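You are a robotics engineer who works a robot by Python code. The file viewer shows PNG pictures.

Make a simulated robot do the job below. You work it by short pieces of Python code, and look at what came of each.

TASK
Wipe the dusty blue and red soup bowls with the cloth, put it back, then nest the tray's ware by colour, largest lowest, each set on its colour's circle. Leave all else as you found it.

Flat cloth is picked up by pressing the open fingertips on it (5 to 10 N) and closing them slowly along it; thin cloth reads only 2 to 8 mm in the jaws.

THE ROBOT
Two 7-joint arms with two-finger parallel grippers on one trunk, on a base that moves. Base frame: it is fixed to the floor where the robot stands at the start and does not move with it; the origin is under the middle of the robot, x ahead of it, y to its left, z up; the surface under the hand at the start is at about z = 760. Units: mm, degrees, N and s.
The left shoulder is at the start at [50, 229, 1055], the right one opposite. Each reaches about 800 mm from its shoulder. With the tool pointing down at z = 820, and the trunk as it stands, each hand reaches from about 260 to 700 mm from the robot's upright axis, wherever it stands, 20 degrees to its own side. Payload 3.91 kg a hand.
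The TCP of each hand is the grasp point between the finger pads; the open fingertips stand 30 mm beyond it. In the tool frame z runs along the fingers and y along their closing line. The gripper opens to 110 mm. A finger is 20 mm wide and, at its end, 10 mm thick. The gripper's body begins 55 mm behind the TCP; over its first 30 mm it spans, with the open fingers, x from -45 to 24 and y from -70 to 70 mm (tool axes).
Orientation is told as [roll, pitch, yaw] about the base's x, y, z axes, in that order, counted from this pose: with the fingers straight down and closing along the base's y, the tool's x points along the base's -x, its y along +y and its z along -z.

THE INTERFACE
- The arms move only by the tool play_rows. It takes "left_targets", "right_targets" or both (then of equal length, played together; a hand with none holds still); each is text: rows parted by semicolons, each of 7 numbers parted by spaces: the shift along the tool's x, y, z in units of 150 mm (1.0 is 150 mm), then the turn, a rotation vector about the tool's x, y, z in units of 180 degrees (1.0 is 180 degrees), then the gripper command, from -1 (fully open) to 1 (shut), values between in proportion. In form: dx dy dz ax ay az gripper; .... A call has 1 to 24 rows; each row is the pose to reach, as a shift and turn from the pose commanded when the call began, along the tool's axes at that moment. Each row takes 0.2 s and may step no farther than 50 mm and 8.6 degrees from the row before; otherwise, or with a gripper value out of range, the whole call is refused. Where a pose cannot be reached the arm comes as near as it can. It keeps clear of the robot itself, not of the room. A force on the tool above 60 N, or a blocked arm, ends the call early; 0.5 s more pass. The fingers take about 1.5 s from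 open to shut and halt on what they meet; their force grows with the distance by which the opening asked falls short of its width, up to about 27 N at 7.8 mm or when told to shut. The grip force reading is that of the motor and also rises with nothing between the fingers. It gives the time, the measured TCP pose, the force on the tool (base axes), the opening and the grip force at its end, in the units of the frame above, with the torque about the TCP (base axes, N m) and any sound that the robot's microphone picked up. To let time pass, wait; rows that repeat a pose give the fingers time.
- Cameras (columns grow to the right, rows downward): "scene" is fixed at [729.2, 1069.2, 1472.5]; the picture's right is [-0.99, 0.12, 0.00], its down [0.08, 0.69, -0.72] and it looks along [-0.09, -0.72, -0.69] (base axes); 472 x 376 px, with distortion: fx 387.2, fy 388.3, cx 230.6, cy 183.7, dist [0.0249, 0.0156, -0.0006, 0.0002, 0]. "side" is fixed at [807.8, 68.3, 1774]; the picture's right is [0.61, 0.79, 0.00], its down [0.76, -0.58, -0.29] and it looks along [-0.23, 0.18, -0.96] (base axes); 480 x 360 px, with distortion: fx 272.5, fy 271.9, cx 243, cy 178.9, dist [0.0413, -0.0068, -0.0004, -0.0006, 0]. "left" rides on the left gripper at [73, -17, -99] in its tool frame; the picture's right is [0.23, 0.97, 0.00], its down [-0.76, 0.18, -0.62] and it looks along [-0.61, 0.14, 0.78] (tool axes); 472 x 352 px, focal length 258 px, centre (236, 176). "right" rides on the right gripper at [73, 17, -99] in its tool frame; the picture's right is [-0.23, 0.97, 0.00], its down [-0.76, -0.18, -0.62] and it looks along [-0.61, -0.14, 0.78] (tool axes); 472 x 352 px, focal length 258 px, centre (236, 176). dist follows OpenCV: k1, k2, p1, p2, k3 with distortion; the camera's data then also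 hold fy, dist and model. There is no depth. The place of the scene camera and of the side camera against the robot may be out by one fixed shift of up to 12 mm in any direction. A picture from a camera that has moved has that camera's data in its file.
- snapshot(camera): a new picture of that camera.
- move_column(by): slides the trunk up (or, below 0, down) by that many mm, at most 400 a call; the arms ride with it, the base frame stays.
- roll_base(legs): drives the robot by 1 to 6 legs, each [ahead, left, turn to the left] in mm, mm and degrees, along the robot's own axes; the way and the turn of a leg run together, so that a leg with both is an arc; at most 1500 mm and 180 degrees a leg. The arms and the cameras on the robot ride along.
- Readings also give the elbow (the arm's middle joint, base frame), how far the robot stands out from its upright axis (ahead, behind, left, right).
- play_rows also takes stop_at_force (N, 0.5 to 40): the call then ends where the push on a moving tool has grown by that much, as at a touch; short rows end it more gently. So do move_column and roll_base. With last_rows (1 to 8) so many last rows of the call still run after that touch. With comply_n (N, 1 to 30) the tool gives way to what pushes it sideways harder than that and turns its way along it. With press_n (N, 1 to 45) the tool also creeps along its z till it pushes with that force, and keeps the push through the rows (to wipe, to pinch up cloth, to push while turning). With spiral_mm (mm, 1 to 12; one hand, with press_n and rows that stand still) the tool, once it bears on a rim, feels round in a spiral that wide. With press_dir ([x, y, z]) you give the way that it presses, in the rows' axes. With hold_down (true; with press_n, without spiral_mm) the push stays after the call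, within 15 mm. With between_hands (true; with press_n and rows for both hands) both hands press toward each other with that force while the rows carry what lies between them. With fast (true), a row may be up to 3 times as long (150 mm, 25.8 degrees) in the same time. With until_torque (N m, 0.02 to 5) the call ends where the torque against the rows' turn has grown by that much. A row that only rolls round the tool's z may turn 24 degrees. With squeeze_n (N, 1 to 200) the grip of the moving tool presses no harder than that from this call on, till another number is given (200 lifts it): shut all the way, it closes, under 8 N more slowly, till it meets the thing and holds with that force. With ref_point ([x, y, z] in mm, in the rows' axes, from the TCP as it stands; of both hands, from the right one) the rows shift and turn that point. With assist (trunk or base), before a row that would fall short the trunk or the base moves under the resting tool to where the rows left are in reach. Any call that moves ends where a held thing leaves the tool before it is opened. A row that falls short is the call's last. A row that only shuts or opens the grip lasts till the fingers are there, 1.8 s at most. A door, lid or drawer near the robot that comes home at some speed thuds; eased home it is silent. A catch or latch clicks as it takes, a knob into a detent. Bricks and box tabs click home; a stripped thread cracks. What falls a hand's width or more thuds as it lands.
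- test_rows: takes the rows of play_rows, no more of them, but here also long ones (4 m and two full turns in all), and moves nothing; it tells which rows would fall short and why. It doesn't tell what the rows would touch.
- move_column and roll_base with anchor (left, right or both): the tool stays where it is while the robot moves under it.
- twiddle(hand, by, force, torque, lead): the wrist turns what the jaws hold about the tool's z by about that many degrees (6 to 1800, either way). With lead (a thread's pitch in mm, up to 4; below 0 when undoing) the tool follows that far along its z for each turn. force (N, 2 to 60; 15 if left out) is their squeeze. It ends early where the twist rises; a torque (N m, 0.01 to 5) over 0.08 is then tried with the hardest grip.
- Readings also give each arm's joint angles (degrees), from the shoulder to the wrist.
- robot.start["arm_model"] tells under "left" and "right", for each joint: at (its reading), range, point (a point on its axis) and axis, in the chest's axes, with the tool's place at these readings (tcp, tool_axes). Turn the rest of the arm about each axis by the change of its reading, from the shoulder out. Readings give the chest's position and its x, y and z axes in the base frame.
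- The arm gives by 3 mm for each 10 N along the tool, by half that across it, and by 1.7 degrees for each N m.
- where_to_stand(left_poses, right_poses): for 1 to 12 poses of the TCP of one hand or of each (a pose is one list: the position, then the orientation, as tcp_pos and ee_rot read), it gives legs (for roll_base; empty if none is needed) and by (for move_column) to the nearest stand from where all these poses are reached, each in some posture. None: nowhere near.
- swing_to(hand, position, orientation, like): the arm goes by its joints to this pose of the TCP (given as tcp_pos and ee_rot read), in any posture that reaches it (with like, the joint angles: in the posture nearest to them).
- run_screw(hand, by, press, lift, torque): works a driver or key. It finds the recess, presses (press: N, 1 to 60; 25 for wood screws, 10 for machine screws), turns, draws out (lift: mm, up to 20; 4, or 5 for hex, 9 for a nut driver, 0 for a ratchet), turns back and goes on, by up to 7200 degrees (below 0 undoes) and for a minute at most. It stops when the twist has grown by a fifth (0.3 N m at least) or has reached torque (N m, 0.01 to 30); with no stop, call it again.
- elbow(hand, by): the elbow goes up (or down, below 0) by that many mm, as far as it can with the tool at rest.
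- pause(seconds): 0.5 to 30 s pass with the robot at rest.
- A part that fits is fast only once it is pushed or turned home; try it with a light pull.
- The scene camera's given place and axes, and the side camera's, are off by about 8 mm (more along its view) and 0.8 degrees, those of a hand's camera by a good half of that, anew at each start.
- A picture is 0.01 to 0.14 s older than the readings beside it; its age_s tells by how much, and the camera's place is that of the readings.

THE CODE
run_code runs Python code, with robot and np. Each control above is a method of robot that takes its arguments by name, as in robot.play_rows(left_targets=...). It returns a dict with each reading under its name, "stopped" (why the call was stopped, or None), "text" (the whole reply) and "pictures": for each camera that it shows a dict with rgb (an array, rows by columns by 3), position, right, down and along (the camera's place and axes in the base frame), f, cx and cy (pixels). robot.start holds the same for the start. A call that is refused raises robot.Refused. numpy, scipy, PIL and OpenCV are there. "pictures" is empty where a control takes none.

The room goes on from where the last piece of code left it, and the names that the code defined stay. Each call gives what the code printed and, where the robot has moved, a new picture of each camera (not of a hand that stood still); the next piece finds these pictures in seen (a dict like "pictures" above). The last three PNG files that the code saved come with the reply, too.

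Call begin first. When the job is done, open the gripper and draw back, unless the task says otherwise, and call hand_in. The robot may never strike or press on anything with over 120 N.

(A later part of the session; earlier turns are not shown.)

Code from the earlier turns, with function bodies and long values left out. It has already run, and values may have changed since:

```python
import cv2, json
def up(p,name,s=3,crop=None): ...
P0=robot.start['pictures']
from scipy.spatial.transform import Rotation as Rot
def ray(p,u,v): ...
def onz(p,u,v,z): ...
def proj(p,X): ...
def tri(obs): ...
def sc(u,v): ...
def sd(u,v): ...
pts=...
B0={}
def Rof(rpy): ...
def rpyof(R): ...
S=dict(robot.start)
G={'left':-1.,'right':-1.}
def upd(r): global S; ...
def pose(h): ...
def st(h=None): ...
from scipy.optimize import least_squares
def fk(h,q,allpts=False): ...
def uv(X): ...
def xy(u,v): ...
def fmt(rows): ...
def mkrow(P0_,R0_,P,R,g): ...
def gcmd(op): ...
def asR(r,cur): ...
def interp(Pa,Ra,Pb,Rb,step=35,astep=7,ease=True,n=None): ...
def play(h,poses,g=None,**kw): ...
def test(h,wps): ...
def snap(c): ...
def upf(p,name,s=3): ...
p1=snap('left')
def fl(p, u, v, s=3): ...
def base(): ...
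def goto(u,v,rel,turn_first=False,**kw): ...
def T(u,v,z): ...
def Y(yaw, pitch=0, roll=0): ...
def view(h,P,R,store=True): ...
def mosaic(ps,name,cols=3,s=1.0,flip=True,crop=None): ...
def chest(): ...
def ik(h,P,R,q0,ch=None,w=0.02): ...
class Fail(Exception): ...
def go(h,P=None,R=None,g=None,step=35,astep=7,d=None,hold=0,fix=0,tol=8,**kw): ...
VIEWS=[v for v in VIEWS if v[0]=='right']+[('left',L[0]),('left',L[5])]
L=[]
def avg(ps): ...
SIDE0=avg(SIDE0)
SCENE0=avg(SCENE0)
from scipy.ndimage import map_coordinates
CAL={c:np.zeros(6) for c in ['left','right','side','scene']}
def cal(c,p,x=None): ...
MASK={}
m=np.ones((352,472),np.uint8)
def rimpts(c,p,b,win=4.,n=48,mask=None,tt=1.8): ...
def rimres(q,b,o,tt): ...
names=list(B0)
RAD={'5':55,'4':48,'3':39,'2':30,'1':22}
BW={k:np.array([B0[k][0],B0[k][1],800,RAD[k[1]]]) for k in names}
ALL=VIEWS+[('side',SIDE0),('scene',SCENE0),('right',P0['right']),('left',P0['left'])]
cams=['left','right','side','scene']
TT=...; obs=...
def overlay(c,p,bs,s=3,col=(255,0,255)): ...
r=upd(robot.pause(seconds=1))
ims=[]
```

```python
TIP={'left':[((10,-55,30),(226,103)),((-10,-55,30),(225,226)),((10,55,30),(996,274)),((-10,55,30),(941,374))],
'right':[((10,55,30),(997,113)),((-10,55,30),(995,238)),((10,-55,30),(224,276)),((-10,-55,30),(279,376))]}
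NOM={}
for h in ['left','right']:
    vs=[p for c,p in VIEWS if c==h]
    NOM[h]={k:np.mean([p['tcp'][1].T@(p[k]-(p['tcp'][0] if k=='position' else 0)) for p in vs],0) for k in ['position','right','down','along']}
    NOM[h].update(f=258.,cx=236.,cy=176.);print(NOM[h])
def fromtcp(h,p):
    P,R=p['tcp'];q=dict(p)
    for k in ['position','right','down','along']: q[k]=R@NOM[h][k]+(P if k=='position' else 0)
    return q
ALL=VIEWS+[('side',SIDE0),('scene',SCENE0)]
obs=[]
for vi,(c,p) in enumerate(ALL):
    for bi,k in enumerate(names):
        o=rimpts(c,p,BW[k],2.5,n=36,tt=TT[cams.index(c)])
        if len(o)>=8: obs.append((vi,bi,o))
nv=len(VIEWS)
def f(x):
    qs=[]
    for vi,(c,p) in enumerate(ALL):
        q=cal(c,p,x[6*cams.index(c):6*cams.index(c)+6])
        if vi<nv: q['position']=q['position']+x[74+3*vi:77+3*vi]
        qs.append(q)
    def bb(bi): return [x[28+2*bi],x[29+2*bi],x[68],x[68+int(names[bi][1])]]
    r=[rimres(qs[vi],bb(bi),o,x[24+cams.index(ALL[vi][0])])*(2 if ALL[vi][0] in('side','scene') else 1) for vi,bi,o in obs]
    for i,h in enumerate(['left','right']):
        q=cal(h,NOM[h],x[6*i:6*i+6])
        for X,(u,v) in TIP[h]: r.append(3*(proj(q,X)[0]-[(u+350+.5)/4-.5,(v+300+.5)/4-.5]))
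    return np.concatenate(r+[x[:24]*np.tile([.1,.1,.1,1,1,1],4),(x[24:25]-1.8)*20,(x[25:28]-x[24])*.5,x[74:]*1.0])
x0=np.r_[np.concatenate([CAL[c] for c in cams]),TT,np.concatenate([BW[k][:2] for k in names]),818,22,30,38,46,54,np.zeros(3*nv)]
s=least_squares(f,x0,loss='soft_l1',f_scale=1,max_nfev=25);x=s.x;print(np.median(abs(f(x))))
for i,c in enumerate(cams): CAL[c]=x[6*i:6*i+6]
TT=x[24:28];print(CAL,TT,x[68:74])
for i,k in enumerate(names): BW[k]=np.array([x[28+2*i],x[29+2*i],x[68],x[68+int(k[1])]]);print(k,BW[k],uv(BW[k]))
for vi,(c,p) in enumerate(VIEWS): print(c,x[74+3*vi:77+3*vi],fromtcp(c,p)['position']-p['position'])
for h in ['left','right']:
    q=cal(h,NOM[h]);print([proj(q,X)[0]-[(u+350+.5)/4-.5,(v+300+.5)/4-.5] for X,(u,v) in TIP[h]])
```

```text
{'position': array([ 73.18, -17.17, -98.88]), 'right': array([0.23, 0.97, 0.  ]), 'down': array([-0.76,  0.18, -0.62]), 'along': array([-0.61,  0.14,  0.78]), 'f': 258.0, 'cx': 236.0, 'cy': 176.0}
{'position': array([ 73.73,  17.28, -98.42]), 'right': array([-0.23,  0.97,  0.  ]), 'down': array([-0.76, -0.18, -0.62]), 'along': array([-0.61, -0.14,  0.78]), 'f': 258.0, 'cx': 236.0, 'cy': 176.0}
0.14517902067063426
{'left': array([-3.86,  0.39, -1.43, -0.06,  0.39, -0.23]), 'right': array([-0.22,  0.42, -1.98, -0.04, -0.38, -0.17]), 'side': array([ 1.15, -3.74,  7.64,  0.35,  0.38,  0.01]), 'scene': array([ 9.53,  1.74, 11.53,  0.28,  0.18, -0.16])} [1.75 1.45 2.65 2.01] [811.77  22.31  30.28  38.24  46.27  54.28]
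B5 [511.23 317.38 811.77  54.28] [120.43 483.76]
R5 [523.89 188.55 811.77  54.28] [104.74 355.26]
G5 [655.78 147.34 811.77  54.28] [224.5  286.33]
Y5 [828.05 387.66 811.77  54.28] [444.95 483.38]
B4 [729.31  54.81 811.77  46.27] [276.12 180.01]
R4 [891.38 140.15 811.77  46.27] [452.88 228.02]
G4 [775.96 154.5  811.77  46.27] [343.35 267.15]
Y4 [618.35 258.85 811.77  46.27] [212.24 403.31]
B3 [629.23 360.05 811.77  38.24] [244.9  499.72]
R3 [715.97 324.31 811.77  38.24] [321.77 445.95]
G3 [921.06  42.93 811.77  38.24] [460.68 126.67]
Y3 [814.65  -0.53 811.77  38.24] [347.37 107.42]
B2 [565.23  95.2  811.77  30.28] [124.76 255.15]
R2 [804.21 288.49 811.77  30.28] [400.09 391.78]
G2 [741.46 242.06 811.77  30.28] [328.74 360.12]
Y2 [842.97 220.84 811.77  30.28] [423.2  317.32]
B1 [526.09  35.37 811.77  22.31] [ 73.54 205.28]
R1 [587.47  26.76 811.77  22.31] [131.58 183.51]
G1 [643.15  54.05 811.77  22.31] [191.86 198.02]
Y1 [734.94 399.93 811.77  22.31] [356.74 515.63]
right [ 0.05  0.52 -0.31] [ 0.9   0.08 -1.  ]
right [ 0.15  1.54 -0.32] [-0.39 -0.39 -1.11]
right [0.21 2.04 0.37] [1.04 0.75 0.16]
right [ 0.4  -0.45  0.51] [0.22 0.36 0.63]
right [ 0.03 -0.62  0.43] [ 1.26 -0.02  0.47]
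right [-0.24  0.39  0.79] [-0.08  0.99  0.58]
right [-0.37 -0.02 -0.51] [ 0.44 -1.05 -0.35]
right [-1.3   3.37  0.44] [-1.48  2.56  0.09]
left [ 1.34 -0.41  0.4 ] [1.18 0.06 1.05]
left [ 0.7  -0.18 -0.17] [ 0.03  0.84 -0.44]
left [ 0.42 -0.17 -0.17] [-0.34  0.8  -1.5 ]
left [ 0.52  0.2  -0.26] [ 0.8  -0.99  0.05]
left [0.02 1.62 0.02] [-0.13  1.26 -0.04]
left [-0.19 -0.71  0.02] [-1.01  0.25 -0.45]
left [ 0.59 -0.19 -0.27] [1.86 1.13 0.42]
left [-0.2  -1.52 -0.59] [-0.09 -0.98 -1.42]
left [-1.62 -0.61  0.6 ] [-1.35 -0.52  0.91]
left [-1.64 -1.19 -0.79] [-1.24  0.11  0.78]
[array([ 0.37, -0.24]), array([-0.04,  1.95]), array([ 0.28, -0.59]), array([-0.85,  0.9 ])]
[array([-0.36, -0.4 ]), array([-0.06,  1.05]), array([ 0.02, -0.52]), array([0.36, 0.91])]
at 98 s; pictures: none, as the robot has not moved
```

```python
def hp(h):
    p=snap(h);p['tcp']=pose(h);q=fromtcp(h,p)
    for k in ['position','right','down','along']: p[k]=(np.array(p[k])+q[k])/2
    return p
cs,cd=cal('scene',SCENE0),cal('side',SIDE0)
def sc(u,v): return (cs,(u+.5)/3-.5,(v+.5)/3-.5)
def sd(u,v): return (cd,(u+.5)/5-.5+130,(v+.5)/5-.5+30)
for k,(a,b) in pts.items():
    X,e=tri([sc(*a),sd(*b)]);print(k,X,uv(X),e)
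for n,w,z in [('c',(1160,430),772),('d',(1412,603),772),('a',(999,622),772),('b',(1256,816),772),('t1',(910,85),758),('t2',(1525,482),758),('t3',(35,1024),758)]: X=onz(*sd(*w),z);print(n,X,uv(X))
print(test('left',[(T(110,690,900),Y(-80,-20)),(T(120,610,835),Y(-80,-50))])['text'])
go('left',T(110,690,900),Y(-80,-20));go('left',T(120,610,835),Y(-80,-50),hold=2,step=20);pp=hp('left');st('left')
def profile_overlay(c,p,b,prof,s=4):
    return overlay(c,p,[(b[0],b[1],z,r) for z,r in prof],s)
up(pp['rgb'][::-1,::-1],'a.png',4,(100,120,400,352))
im=profile_overlay('left',pp,BW['B5'],[(811.8,56),(800,54.5),(790,52),(780,48),(770,41)])
up(im[::-1,::-1],'b.png',1,(400,480,1600,1408))
```

```text
cloth a [689.9  595.01 773.46] [355.26 715.83] [2.3, 2.3]
cloth b [923.37 639.81 771.45] [592.88 708.72] [0.6, 0.6]
board1 [657.5  459.13 768.22] [294.05 590.26] [1.0, 1.0]
board2 [942.62 543.21 767.  ] [590.64 610.26] [0.6, 0.6]
board3 [575.02 746.38 768.69] [276.09 888.57] [0.3, 0.3]
redc [710.33 555.62 769.21] [366.62 672.94] [0.1, 0.1]
tray1 [418.31 363.05 777.94] [ 39.68 548.56] [0.7, 0.7]
tray2 [879.91 467.61 768.73] [512.97 550.12] [1.1, 1.1]
tray3 [ 523.29 -116.31  777.41] [37.8  57.85] [3.6, 3.6]
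railend [ 921.35  516.55 1067.04] [564.06 588.86] [1.7, 1.7]
railwall [ 988.11  511.47 1072.24] [628.12 569.37] [0.2, 0.2]
towel top [ 953.87  360.88 1081.64] [561.92 429.85] [0.1, 0.1]
towel top2 [1016.02   88.24 1082.41] [563.22 150.22] [3.4, 3.4]
tablecorner [ 494.19 -166.57  754.84] [-1.55 15.13] [0.4, 0.4]
c [647.44 814.61 772.  ] [361.62 939.4 ]
d [876.33 859.92 772.  ] [594.88 933.79]
a [692.   595.81 772.  ] [357.48 716.15]
b [923.88 639.64 772.  ] [593.34 708.45]
t1 [257.35 893.87 758.  ] [  -1.85 1101.68]
t2 [ 859.61 1021.5   758.  ] [ 613.74 1095.13]
t3 [ 494.77 -165.85  758.  ] [-0.83 15.71]
every row is in reach
left [483.9 441.2 835.5] [ -0.1 -49.6 -67.4] F [ 0.9 -0.2  0.6] T [0.0, -0.04, -0.02] op 109.9 gf 0.0 q [65.5, 73.4, -79.6, 95.9, 131.4, -57.2, -77.6] el [135.0, 608.5, 1025.6]
t 104.2 base [103.6, 64.2, 12.4] chest [102.0, 68.6, 1065.7] out [522.0, 295.0, 580.0, 588.0] stopped None
at 104 s; pictures: scene, left, side, a.png, b.png
```

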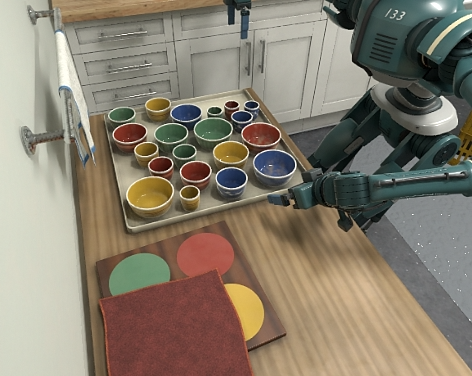

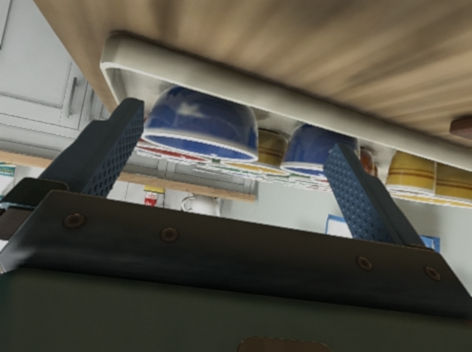

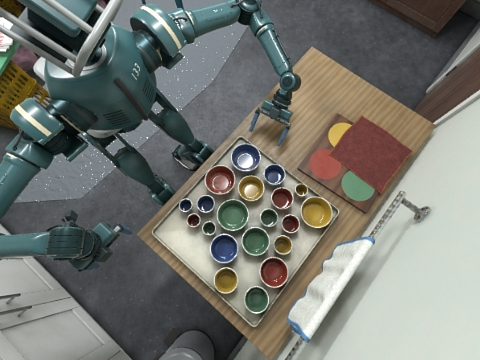

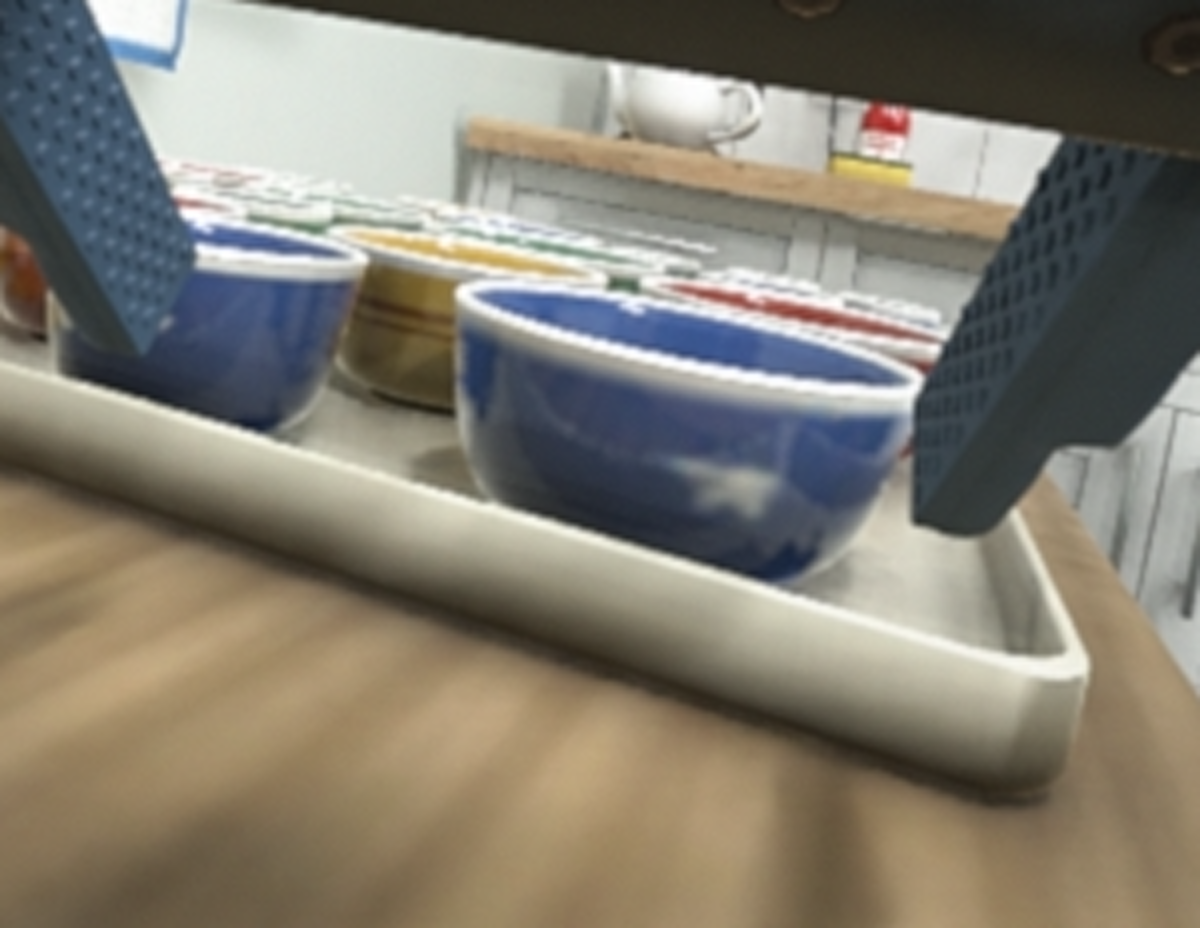

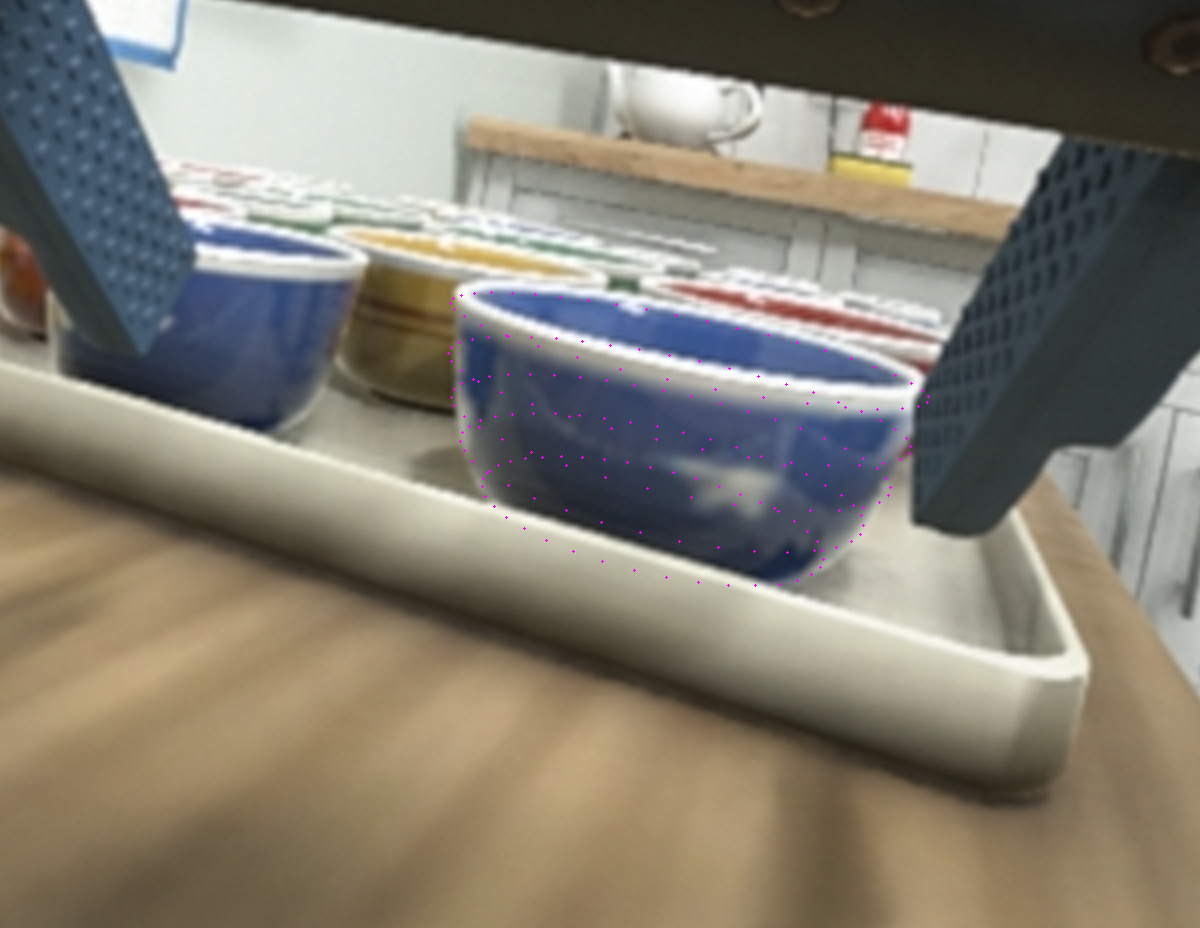

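```python
def grip(h,op,n=1,**kw):
    G[h]=float(np.clip(gcmd(op),-1,1))
    return upd(robot.play_rows(**{h+'_targets':fmt([[0,0,0,0,0,0,G[h]]]*n)},**kw))
def fingermask(h,op=None):
    op=S[h+'_opening'] if op is None else op
    q=cal(h,NOM[h]);m=np.ones((352,472),np.uint8)
    if h=='left': cv2.fillPoly(m,[np.array([(0,180),(50,186),(345,229),(472,246),(472,352),(0,352)])],0)
    else: cv2.fillPoly(m,[np.array([(472,180),(436,190),(135,231),(0,250),(0,352),(472,352)])],0)
    for sg in (-1,1):
        X=[(x,sg*(op/2+y),z) for x in(-11.5,11.5) for y,z in [(-1.5,31.5),(11,31.5),(20,5),(22,-50),(-1.5,-50)]]
        cv2.fillConvexPoly(m,cv2.convexHull(proj(q,X).round().astype(np.int32)),0)
    return m
def fitrim(c,p,b,free='xy',mask=None,wins=(4,2.5,2),n=60):
    b=np.array(b,float);tt=TT[cams.index(c)];q=cal(c,p);idx=['xyzr'.index(k) for k in free]
    for win in wins:
        o=rimpts(c,p,b,win,n=n,mask=mask,tt=tt)
        if len(o)<10: return None,len(o),None
        def f(x):
            bb=b.copy();bb[idx]=x;return rimres(q,bb,o,tt)
        s=least_squares(f,b[idx],loss='cauchy',f_scale=.5);b[idx]=s.x
    return b,len(o),round(float(np.median(abs(s.fun))),2)
def locate(h,b,free='xy',**kw):
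    p=hp(h);r=fitrim(h,p,b,free,mask=fingermask(h),**kw);return r,p
def pinch(b,yaw,side,ztop,depth=18,tilt=9):
    R=Y(yaw);n=side*R[:,1];Rt=Rot.from_rotvec(np.cross([0,0,1],n)*np.radians(tilt)).as_matrix()@R
    rw=b[3]-np.tan(np.radians(tilt))*(depth/2-2)
    W=np.array([b[0],b[1],ztop-depth/2])+n*rw
    return W-Rt[:,2]*(30-depth/2),Rt
ZT=814.
go('left',T(110,640,900),Y(-60,-20));go('left',T(115,520,900),Y(0),g=gcmd(34))
P,R=pinch(BW['B5'],0,1,ZT)
go('left',P-R[:,2]*40,R,hold=2,fix=1);st('left')
r,p=locate('left',BW['B5']);print(r,BW['B5']);r2=fitrim('left',p,BW['B5'],'xyz',mask=fingermask('left'));print(r2)
im=overlay('left',p,[r[0]],3);im[cv2.resize(fingermask('left'),None,fx=3,fy=3,interpolation=0)==0]//=2;upf({'rgb':im},'a.png',1)
```

```text
left [497.8 378.6 864.9] [-8.9 -0.1 12.6] F [ 0.5 -0.4  0.2] T [0.0, -0.01, 0.02] op 34.4 gf 0.1 q [80.8, 53.9, -82.1, 105.1, 90.4, -84.9, 50.8] el [244.2, 577.8, 1045.6]
t 110.4 base [103.6, 64.2, 12.4] chest [103.7, 67.1, 1074.6] out [500.0, 295.0, 533.0, 589.0] stopped None
(array([511.72, 317.79, 811.77,  54.28]), 42, 0.15) [511.23 317.38 811.77  54.28]
(array([511.81, 317.69, 811.49,  54.28]), 42, 0.14)
at 110 s; pictures: scene, left, side, a.png
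```

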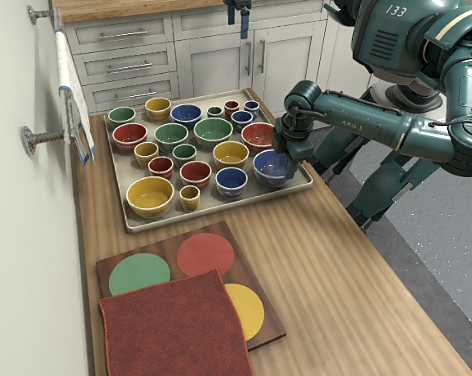

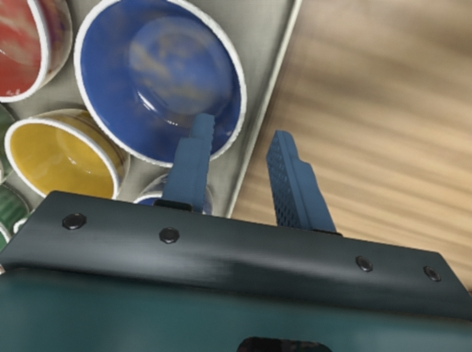

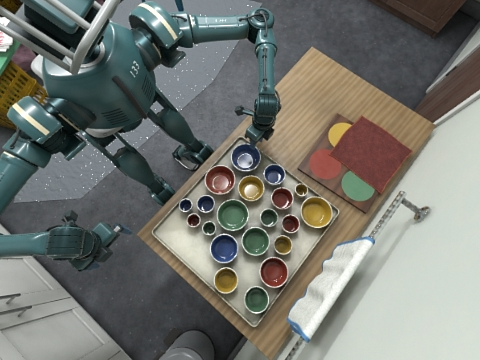

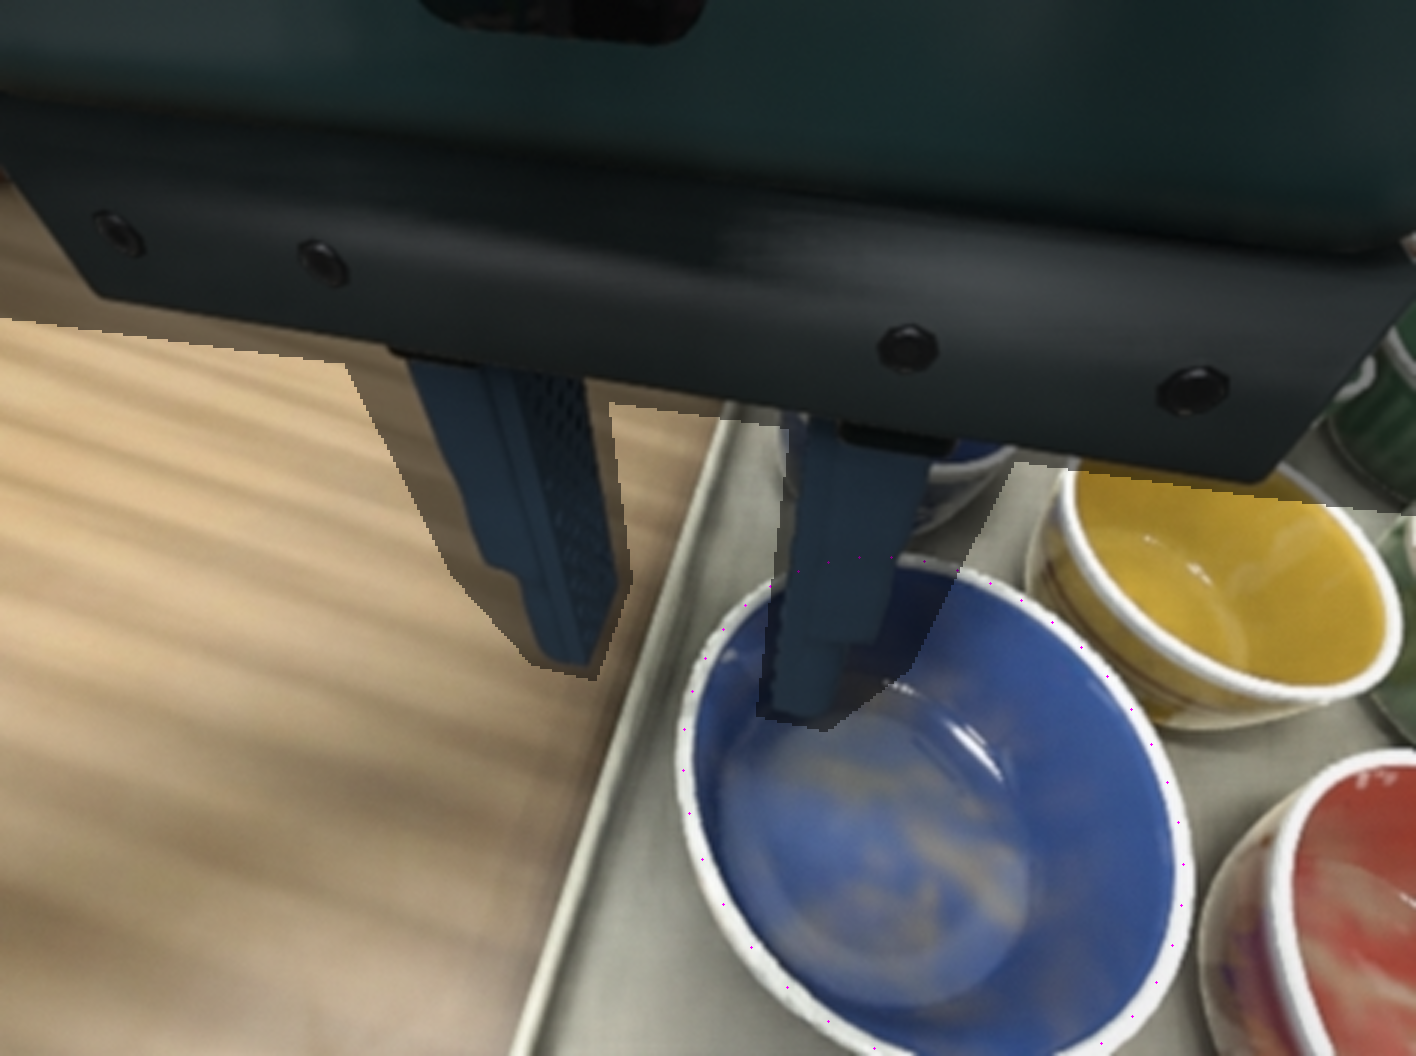

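```python
def circ(C,nv,r,a):
    nv=np.array(nv,float);nv/=np.linalg.norm(nv);e1=np.cross([0,1,0],nv);e1/=np.linalg.norm(e1);e2=np.cross(nv,e1)
    return np.array(C)+r*(np.cos(a)[:,None]*e1+np.sin(a)[:,None]*e2)
def tiltcam(p,C,t):
    Rm=Rot.from_rotvec([np.radians(t[0]),np.radians(t[1]),0]).as_matrix().T;q=dict(p)
    q['position']=C+Rm@(p['position']-C)
    for k in('right','down','along'): q[k]=Rm@p[k]
    return q
def fit5(c,p,b,mask=None,t=(0,0),wins=(6,4,2.5,2)):
    x=np.r_[b[:3],t];r=b[3];tt=TT[cams.index(c)]
    for win in wins:
        o=rimpts(c,tiltcam(p,x[:3],x[3:]),[*x[:3],r],win,n=72,mask=mask,tt=tt)
        if len(o)<14: return None,len(o),None
        s=least_squares(lambda y: rimres(cal(c,tiltcam(p,y[:3],y[3:])),[*y[:3],r],o,tt),x,loss='cauchy',f_scale=.5);x=s.x
    return x,len(o),round(float(np.median(abs(s.fun))),2)
def force(h,t=.6): 
    upd(robot.pause(seconds=t));return np.array(S[h+'_force'])
F0=force('left');print(F0)
go('left',P,R,step=12,stop_at_force=4);print(S['stopped']);st('left')
grip('left',0,2);st('left')
go('left',d=[0,0,40],step=10);print(force('left'));st('left')
p=hp('left');print(fit5('left',p,BW['B5']+[0,0,40,0],fingermask('left')))
```

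```text
[0.  0.7 0.1]
None
left [498.6 369.9 825.8] [-8.9 -0.1 12.6] F [ 0.  -0.1  0. ] T [-0.02, -0.01, 0.0] op 34.4 gf 0.0 q [76.6, 52.6, -83.8, 104.3, 86.5, -80.7, 51.0] el [247.4, 574.8, 1028.3]
t 113.2 base [103.6, 64.2, 12.4] chest [103.7, 67.1, 1074.6] out [499.0, 295.0, 528.0, 589.0] stopped None
left [499.7 370.7 828. ] [-9.8 -0.1 12.1] F [ 0.1 -1.1  2.7] T [-0.26, -0.04, -0.02] op 5.4 gf 27.0 q [76.4, 52.9, -83.4, 104.2, 87.2, -80.3, 50.1] el [243.5, 574.0, 1029.5]
t 114.2 base [103.6, 64.2, 12.4] chest [103.6, 67.0, 1074.6] out [500.0, 295.0, 529.0, 589.0] stopped None
[ 0.5  0.2 -2.1]
left [499.  371.  865.7] [-9.1  0.  12.2] F [ 0.5  0.2 -2.1] T [0.06, -0.01, -0.01] op 5.1 gf 27.1 q [82.1, 53.0, -83.3, 105.2, 91.1, -84.6, 51.5] el [249.8, 574.3, 1046.5]
t 116.5 base [103.6, 64.2, 12.4] chest [103.9, 67.1, 1072.3] out [500.0, 295.0, 529.0, 588.0] stopped None
(array([511.72, 317.29, 848.82,   2.46,  -0.13]), 45, 0.11)
at 116 s; pictures: scene, left, side
```

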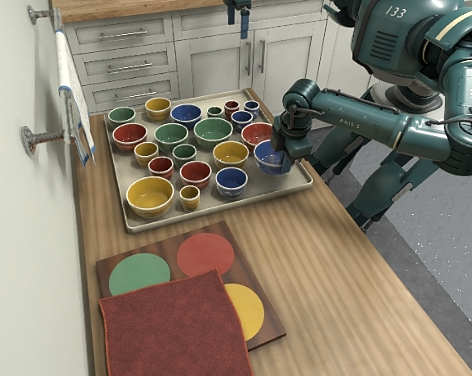

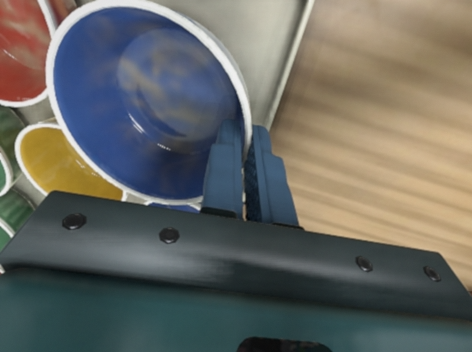

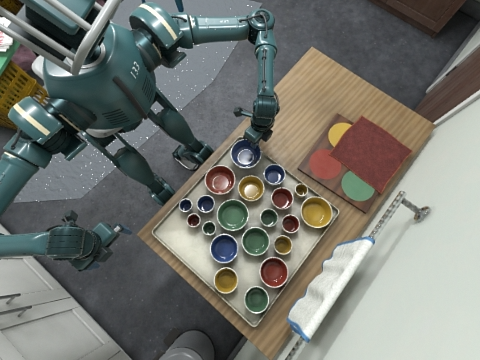

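```python
def heldfit(h,bguess,n=2):
    out=[]
    for i in range(n):
        p=hp(h);x,k,e=fit5(h,p,bguess,fingermask(h))
        if x is not None: out.append(x)
    if not out: raise Fail('no fit')
    x=np.mean(out,0);P,R=pose(h)
    nv=Rot.from_rotvec([np.radians(x[3]),np.radians(x[4]),0]).apply([0,0,1])
    print('held',x,k,e)
    return R.T@(x[:3]-P),R.T@nv
def toolfor(H,C,R):
    """tool pose near R that puts the held rim centre at C, level"""
    nv=R@H[1];ax=np.cross(nv,[0,0,1]);s=np.linalg.norm(ax)
    if s>1e-6: R=Rot.from_rotvec(ax/s*np.arcsin(s)).as_matrix()@R
    return np.array(C)-R@H[0],R
def heldnow(h,H):
    P,R=pose(h);return P+R@H[0]
def touchdown(h,maxd,f=2.0,step=1.5):
    Pc,Rc=pose(h);n=int(np.ceil(maxd/step))
    r=play(h,[(Pc-[0,0,maxd*(i+1)/n],Rc) for i in range(n)],stop_at_force=f)
    return r
H=heldfit('left',BW['B5']+[0,0,38,0])
Rg=pose('left')[1]
go('left',*toolfor(H,T(80,900,850),Rg),step=25)
go('left',*toolfor(H,T(80,900,817),Rg),step=12,fix=1);print(heldnow('left',H))
touchdown('left',16);print(heldnow('left',H),force('left'));st('left')
```

```text
held [511.72 317.29 848.83   2.46  -0.13] 45 0.11
[381.2  713.86 816.24]
STOP stopped in row 8 (left hand): the force on the tool changed by as much as was asked; the commanded pose now lies on the row's line, as far along as the tool got
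[380.08 713.63 807.74] [ 0.1 -0.7 -1.6]
left [367.4 767.9 822.2] [-11.6   0.7  12.4] F [ 0.1 -0.7 -1.6] T [0.1, 0.02, 0.0] op 5.1 gf 27.5 q [71.1, 74.1, -77.2, 49.7, 99.8, -88.1, -25.7] el [139.6, 611.1, 1046.0]
t 125.2 base [103.6, 64.2, 12.4] chest [103.9, 67.7, 1075.7] out [457.0, 295.0, 717.0, 589.0] stopped None
at 125 s; pictures: scene, left, side
```

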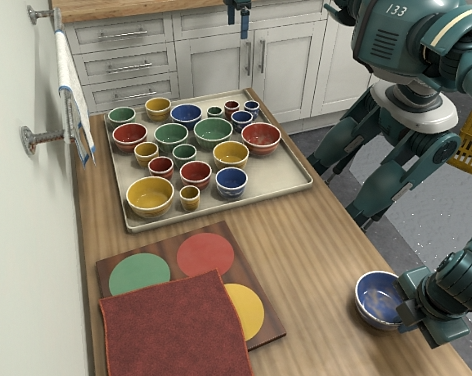

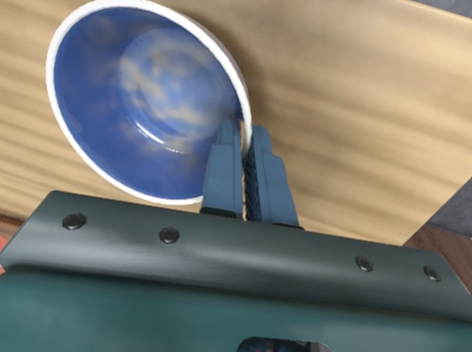

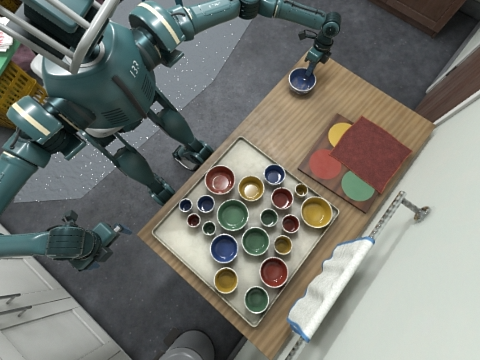

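```python
go('left',d=[0,0,-.7]);print(force('left'))
grip('left',26);Rc=pose('left')[1];go('left',d=-Rc[:,2]*55,step=15)
r,p=locate('left',[*xy(80,900),807.8,54.28],'xyz');print(r,uv(r[0]));BW['B5']=r[0]
DUST0={'B5':(p,r[0].copy())}
P,R=pinch(BW['R5'],0,1,ZT,tilt=11.5)
go('left',P-R[:,2]*55,R,g=gcmd(30),step=30);go('left',P-R[:,2]*40,R,hold=2)
r,p=locate('left',BW['R5']);print(r,BW['R5']);DUST0['R5']=(p,r[0].copy())
assert np.linalg.norm(r[0]-BW['R5'])<3
P,R=pinch((r[0]+BW['R5'])/2,0,1,ZT,tilt=11.5)
go('left',P,R,step=12,stop_at_force=4);assert not S['stopped']
grip('left',0,2);st('left')
go('left',d=[0,0,40],step=10);print(force('left'))
H=heldfit('left',BW['R5']+[0,0,39,0])
Rg=pose('left')[1]
go('left',*toolfor(H,T(80,680,850),Rg),step=25)
go('left',*toolfor(H,T(80,680,814),Rg),step=12,fix=1);print(heldnow('left',H))
touchdown('left',12);go('left',d=[0,0,-.7]);print(heldnow('left',H),force('left'));st('left')
```

```text
[ 0.1  0.6 -1.1]
(array([379.55, 713.99, 806.98,  54.28]), 41, 0.1) [ 78.26 899.52]
(array([524.25, 188.98, 811.77,  54.28]), 42, 0.37) [523.89 188.55 811.77  54.28]
left [511.  244.5 825.7] [-11.4   0.2  12.1] F [-0.4 -1.3  0.5] T [-0.04, 0.01, 0.03] op 2.5 gf 26.9 q [74.9, 35.4, -82.6, 104.3, 82.4, -81.2, 67.3] el [319.2, 517.1, 1007.0]
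t 137.1 base [103.6, 64.2, 12.4] chest [103.4, 67.3, 1075.1] out [481.0, 295.0, 454.0, 589.0] stopped None
[-0.5  0.8 -1.4]
held [525.15 191.38 851.33  -0.1   -1.19] 46 0.07
[430.29 500.77 815.9 ]
STOP stopped in row 7 (left hand): the force on the tool changed by as much as was asked; the commanded pose now lies on the row's line, as far along as the tool got
[430.01 501.08 808.21] [ 0.1  0.1 -0.8]
left [417.2 555.1 821.8] [-11.4   0.8  11.9] F [ 0.1  0.1 -0.8] T [0.02, -0.02, 0.0] op 2.5 gf 27.2 q [67.8, 78.1, -76.9, 98.1, 95.6, -79.2, 17.7] el [114.4, 610.3, 1052.0]
t 147.8 base [103.6, 64.2, 12.4] chest [103.0, 68.3, 1079.3] out [458.0, 295.0, 587.0, 589.0] stopped None
at 148 s; pictures: scene, left, side
```

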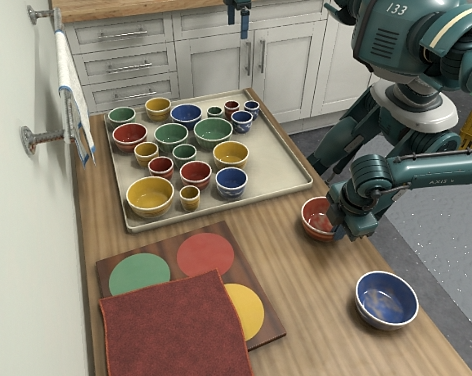

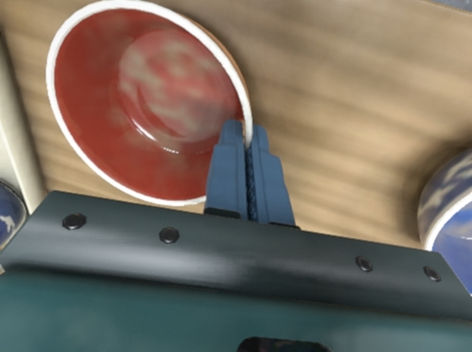

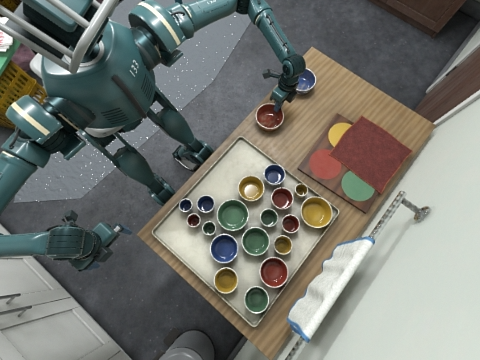

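```python
grip('left',26);Rc=pose('left')[1];go('left',d=-Rc[:,2]*55,step=15)
r,p=locate('left',[*xy(80,680),807.5,54.28],'xyz');print(r,uv(r[0]));BW['R5']=r[0]
go('left',T(130,640,930),Y(-10),g=-1)
def Bp(x,y,z):
    b=base();a=np.radians(b[2]);return np.array([b[0]+x*np.cos(a)-y*np.sin(a),b[1]+x*np.sin(a)+y*np.cos(a),z])
def BR(yaw,pitch=0,roll=0): return Rof([roll,pitch,base()[2]+yaw])
go('right',Bp(400,-260,930),BR(0,-45));st('right')
r=upd(robot.elbow(hand='right',by=-120));st('right')
r=upd(robot.move_column(by=1150-S['chest position'][2]));st()
```

```text
(array([428.81, 501.69, 807.42,  54.28]), 41, 0.07) [ 80.12 681.59]
time_s: 153.6
left_tcp_pos: [488.7, 471.7, 929.4]
left_ee_rot: [-0.2, 0.0, 2.8]
left_force: [0.3, -0.1, -0.8]
left_torque: [-0.02, 0.0, -0.02]
left_opening: 110.2
left_grasp_force: 0.0
left_joint angles: [80.6, 59.3, -71.5, 100.1, 87.1, -101.0, 30.2]
left_elbow: [216.1, 590.6, 1062.1]
right_tcp_pos: [550.4, -110.5, 934.2]
right_ee_rot: [0.1, -41.4, 12.1]
right_force: [1.1, -0.5, 0.3]
right_torque: [0.03, -0.01, -0.01]
right_opening: 110.0
right_grasp_force: 0.1
right_joint angles: [83.0, 79.9, -84.4, 143.9, -130.1, 73.3, -110.1]
right_elbow: [337.5, -424.3, 1074.9]
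right hand out of reach, approached as far as the arm can: row 8 (row 8: joint 4 at its end (1 is at the shoulder); short by 3.0 mm and 1.0 degrees)
right joints allow a turn about the tool's z of: [280.0, -60.0]
trunk travel left (down, up): [-299.0, 204.0]
robot x, y, heading: [103.6, 64.2, 12.4]
stands out: [510.0, 295.0, 554.0, 591.0]
chest position: [104.1, 68.2, 1083.1]
chest axes: [[0.9767, 0.2144, 0.0], [-0.2144, 0.9767, 0.0], [0.0, 0.0, 1.0]]
Traceback (most recent call last):
  File "code22", line 8, in <module>
    go('right',Bp(400,-260,930),BR(0,-45));st('right')
    ~~^^^^^^^^^^^^^^^^^^^^^^^^^^^^^^^^^^^^
  File "code12", line 29, in go
    if e>tol or ea>3: print(r['text']);raise Fail('off by %.1f mm %.1f deg'%(e,ea))
                                       ^^^^^^^^^^^^^^^^^^^^^^^^^^^^^^^^^^^^^^^^^^^^
Fail: off by 7.9 mm 3.6 deg
at 154 s; pictures: scene, right, left, side
```

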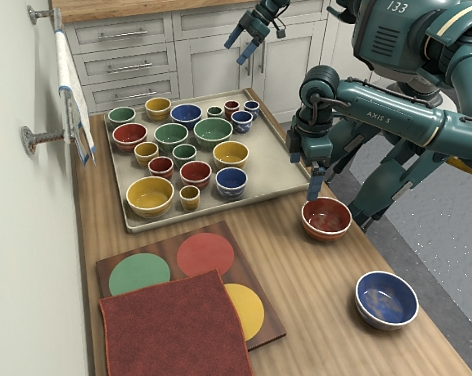

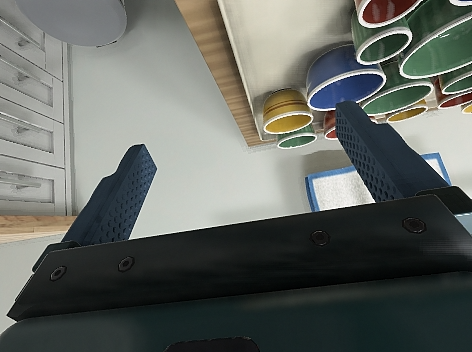

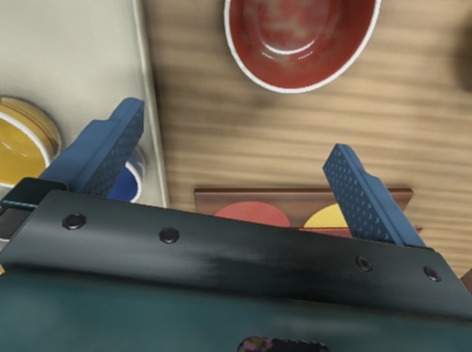

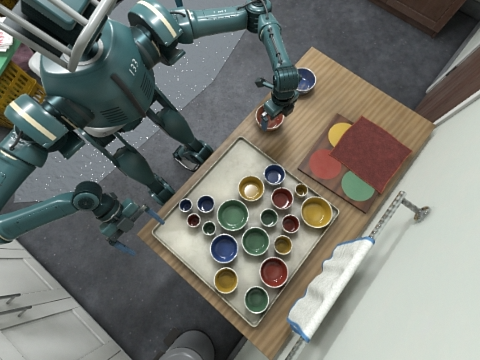

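```python
go('right',Bp(480,-220,920),BR(0,-45));st('right')
r=upd(robot.elbow(hand='right',by=-150));st('right')
r=upd(robot.move_column(by=1150-S['chest position'][2]));st()
goto(-340,520,-45)
st()
```

```text
right [620.1 -49.7 922. ] [ -0.3 -45.   12.7] F [1.  0.7 0.4] T [0.0, 0.02, -0.02] op 110.0 gf 0.2 q [80.3, 61.9, -85.2, 129.4, -138.6, 74.2, -106.7] el [414.1, -368.8, 1057.8]
t 155.1 base [103.6, 64.2, 12.4] chest [104.0, 68.2, 1083.1] out [510.0, 295.0, 554.0, 553.0] stopped None
right [620.  -49.6 921.7] [ -0.2 -45.   12.7] F [-0.2  0.7 -0.4] T [0.01, -0.03, 0.01] op 110.0 gf 0.0 q [35.1, 44.5, -31.8, 129.4, -150.1, 93.0, -132.8] el [387.6, -319.2, 907.9]
t 156.9 base [103.6, 64.2, 12.4] chest [104.0, 67.8, 1084.4] out [510.0, 295.0, 554.0, 510.0] stopped None
left [488.9 472.6 993. ] [-0.2  0.1  2.7] F [ 0.7  0.3 -0.7] T [-0.01, 0.01, -0.02] op 110.2 gf 0.0 q [80.4, 59.3, -71.5, 100.1, 87.0, -100.9, 30.1] el [219.2, 588.0, 1125.0]
right [620.3 -47.6 986.8] [ -0.2 -45.   12.7] F [ 0.  -0.1 -1.1] T [0.0, 0.0, -0.01] op 110.0 gf 0.1 q [35.1, 44.5, -31.8, 129.4, -150.2, 93.0, -132.8] el [387.4, -318.9, 973.1]
t 158.3 base [103.6, 64.2, 12.4] chest [103.4, 68.2, 1149.5] out [511.0, 295.0, 554.0, 510.0] stopped None
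base uv [-339.61  528.81] rel -45.5 None
left [611.7 269.8 993.3] [ -0.1   0.  -42.3] F [-0.4  0.1 -0.5] T [-0.02, -0.01, 0.0] op 110.2 gf 0.1 q [80.5, 59.3, -71.4, 100.2, 87.0, -101.0, 30.2] el [503.3, 544.0, 1126.9]
right [ 337.6 -191.3  987.6] [ -0.3 -44.9 -32.3] F [-0.3 -0.2  0.3] T [0.01, 0.01, -0.02] op 110.0 gf 0.1 q [35.2, 44.5, -31.7, 129.4, -150.1, 93.1, -132.8] el [-19.4, -218.1, 970.7]
t 162.8 base [52.4, 261.2, -32.9] chest [52.4, 255.8, 1149.1] out [510.0, 295.0, 554.0, 510.0] stopped None
at 163 s; pictures: scene, right, left, side
```

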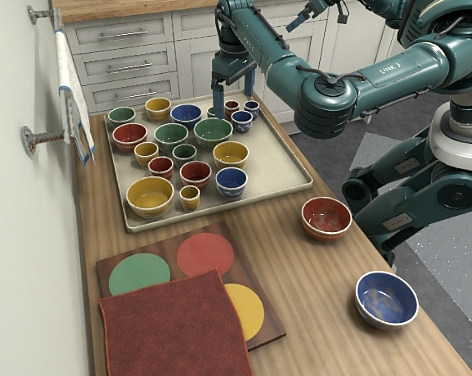

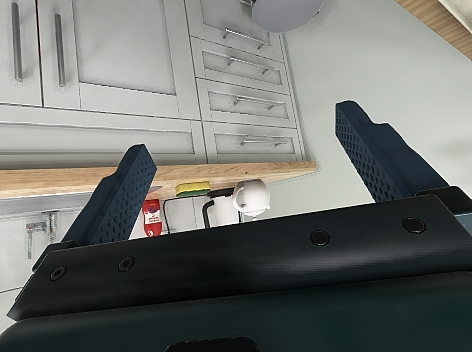

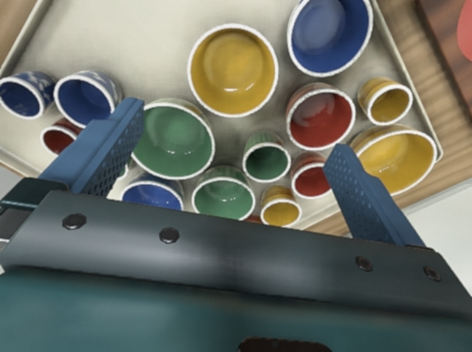

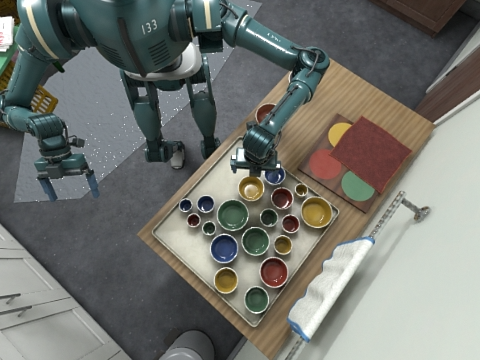

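```python
print('knee',uv(onz(cd,219,145,470)),uv(onz(cd,217,152,470)))
X,e=tri([fl(cal('left',p1),530,852),(cs,668/7,1162/7)]);print('towel corner',X,uv(X),e)
print('flap',[uv(onz(cd,(u+.5)/5-.5+130,(v+.5)/5-.5+30,X[2])) for u,v in [(1040,1075),(1005,1135),(962,1165),(890,1275),(835,1345),(790,1440)]])
print(test('left',[(T(400,400,1000),Y(-10,-40)),(T(460,395,960),Y(-5,-65)),(T(530,395,950),Y(-5,-65))])['text'])
go('left',T(400,400,1000),Y(-10,-40),g=1);go('left',T(460,395,960),Y(-5,-65),hold=2);st('left')
ta=hp('left');sa=snap('side');sb=snap('scene');upf(ta,'a.png',2)
```

```text
knee [-107.91  554.39] [-90.04 518.38]
towel corner [944.97 349.99 872.61] [550.86 421.16] [0.4, 0.4]
flap [array([553.56, 420.33]), array([557.21, 375.48]), array([546.82, 343.26]), array([549.56, 262.16]), array([546.91, 209.01]), array([556.69, 150.66])]
every row is in reach
left [862.7 303.  960.2] [ -0.1 -65.    7.8] F [ 0.2 -1.  -0.4] T [0.0, 0.03, -0.03] op 0.0 gf 21.2 q [67.8, 52.1, -75.9, 75.6, 12.5, -62.6, 84.7] el [504.6, 515.2, 1078.3]
t 167.3 base [52.4, 261.2, -32.9] chest [54.2, 256.6, 1153.3] out [686.0, 295.0, 526.0, 510.0] stopped None
at 167 s; pictures: scene, left, side, a.png
```

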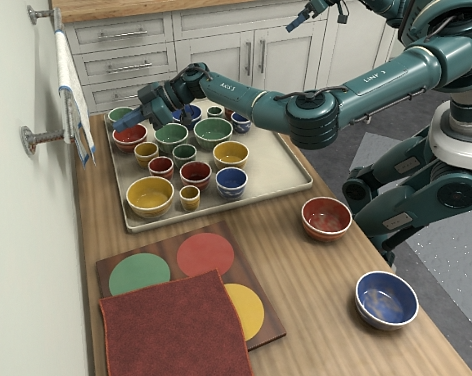

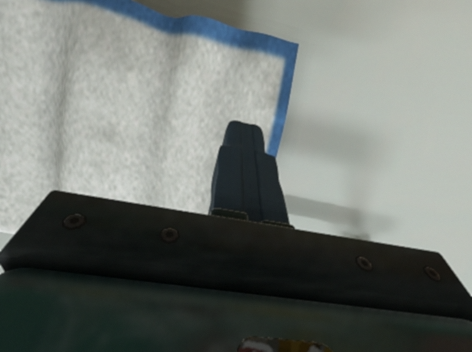

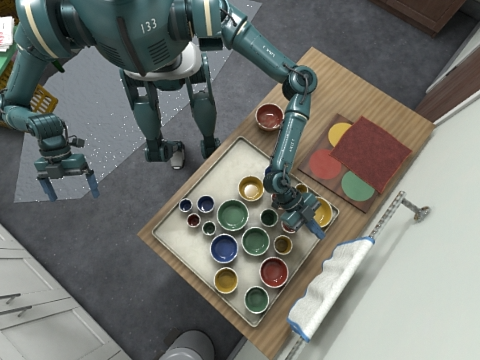

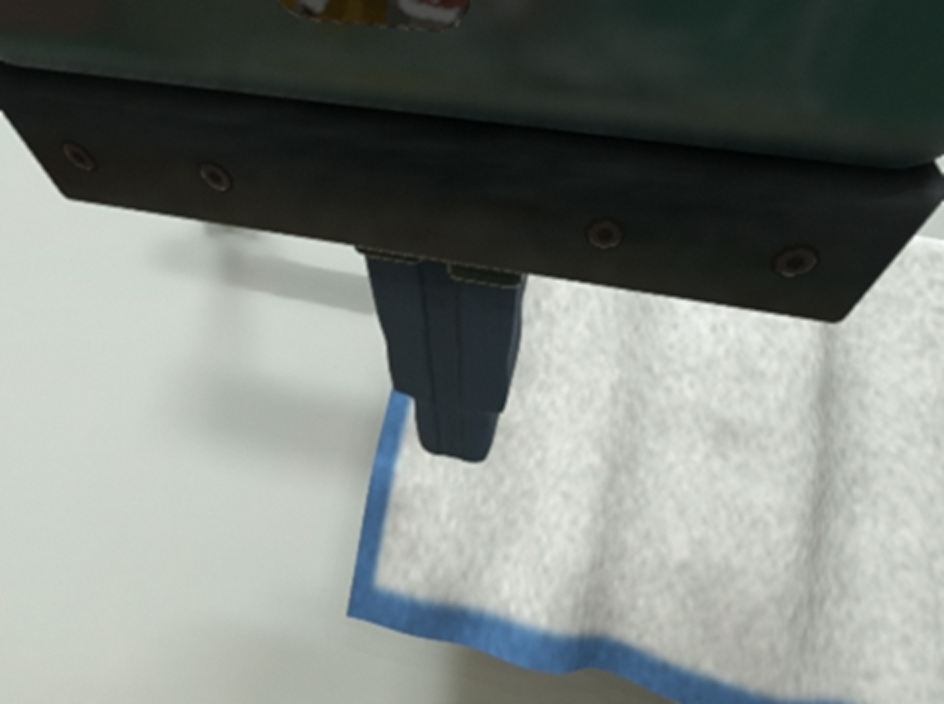

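```python
r=go('left',T(540,395,950),step=4,stop_at_force=2);print(uv(pose('left')[0]),force('left'))
tb=hp('left');sa2=snap('side');sb2=snap('scene');upf(tb,'a.png',2)
mosaic([sb,sb2],'b.png',2,5,flip=False,crop=(20,20,150,190))
go('left',T(440,395,965),step=15)
```

```text
[539.99 394.8 ] [ 1.2 -0.1 -0.2]
at 175 s; pictures: scene, left, side, a.png, b.png
```

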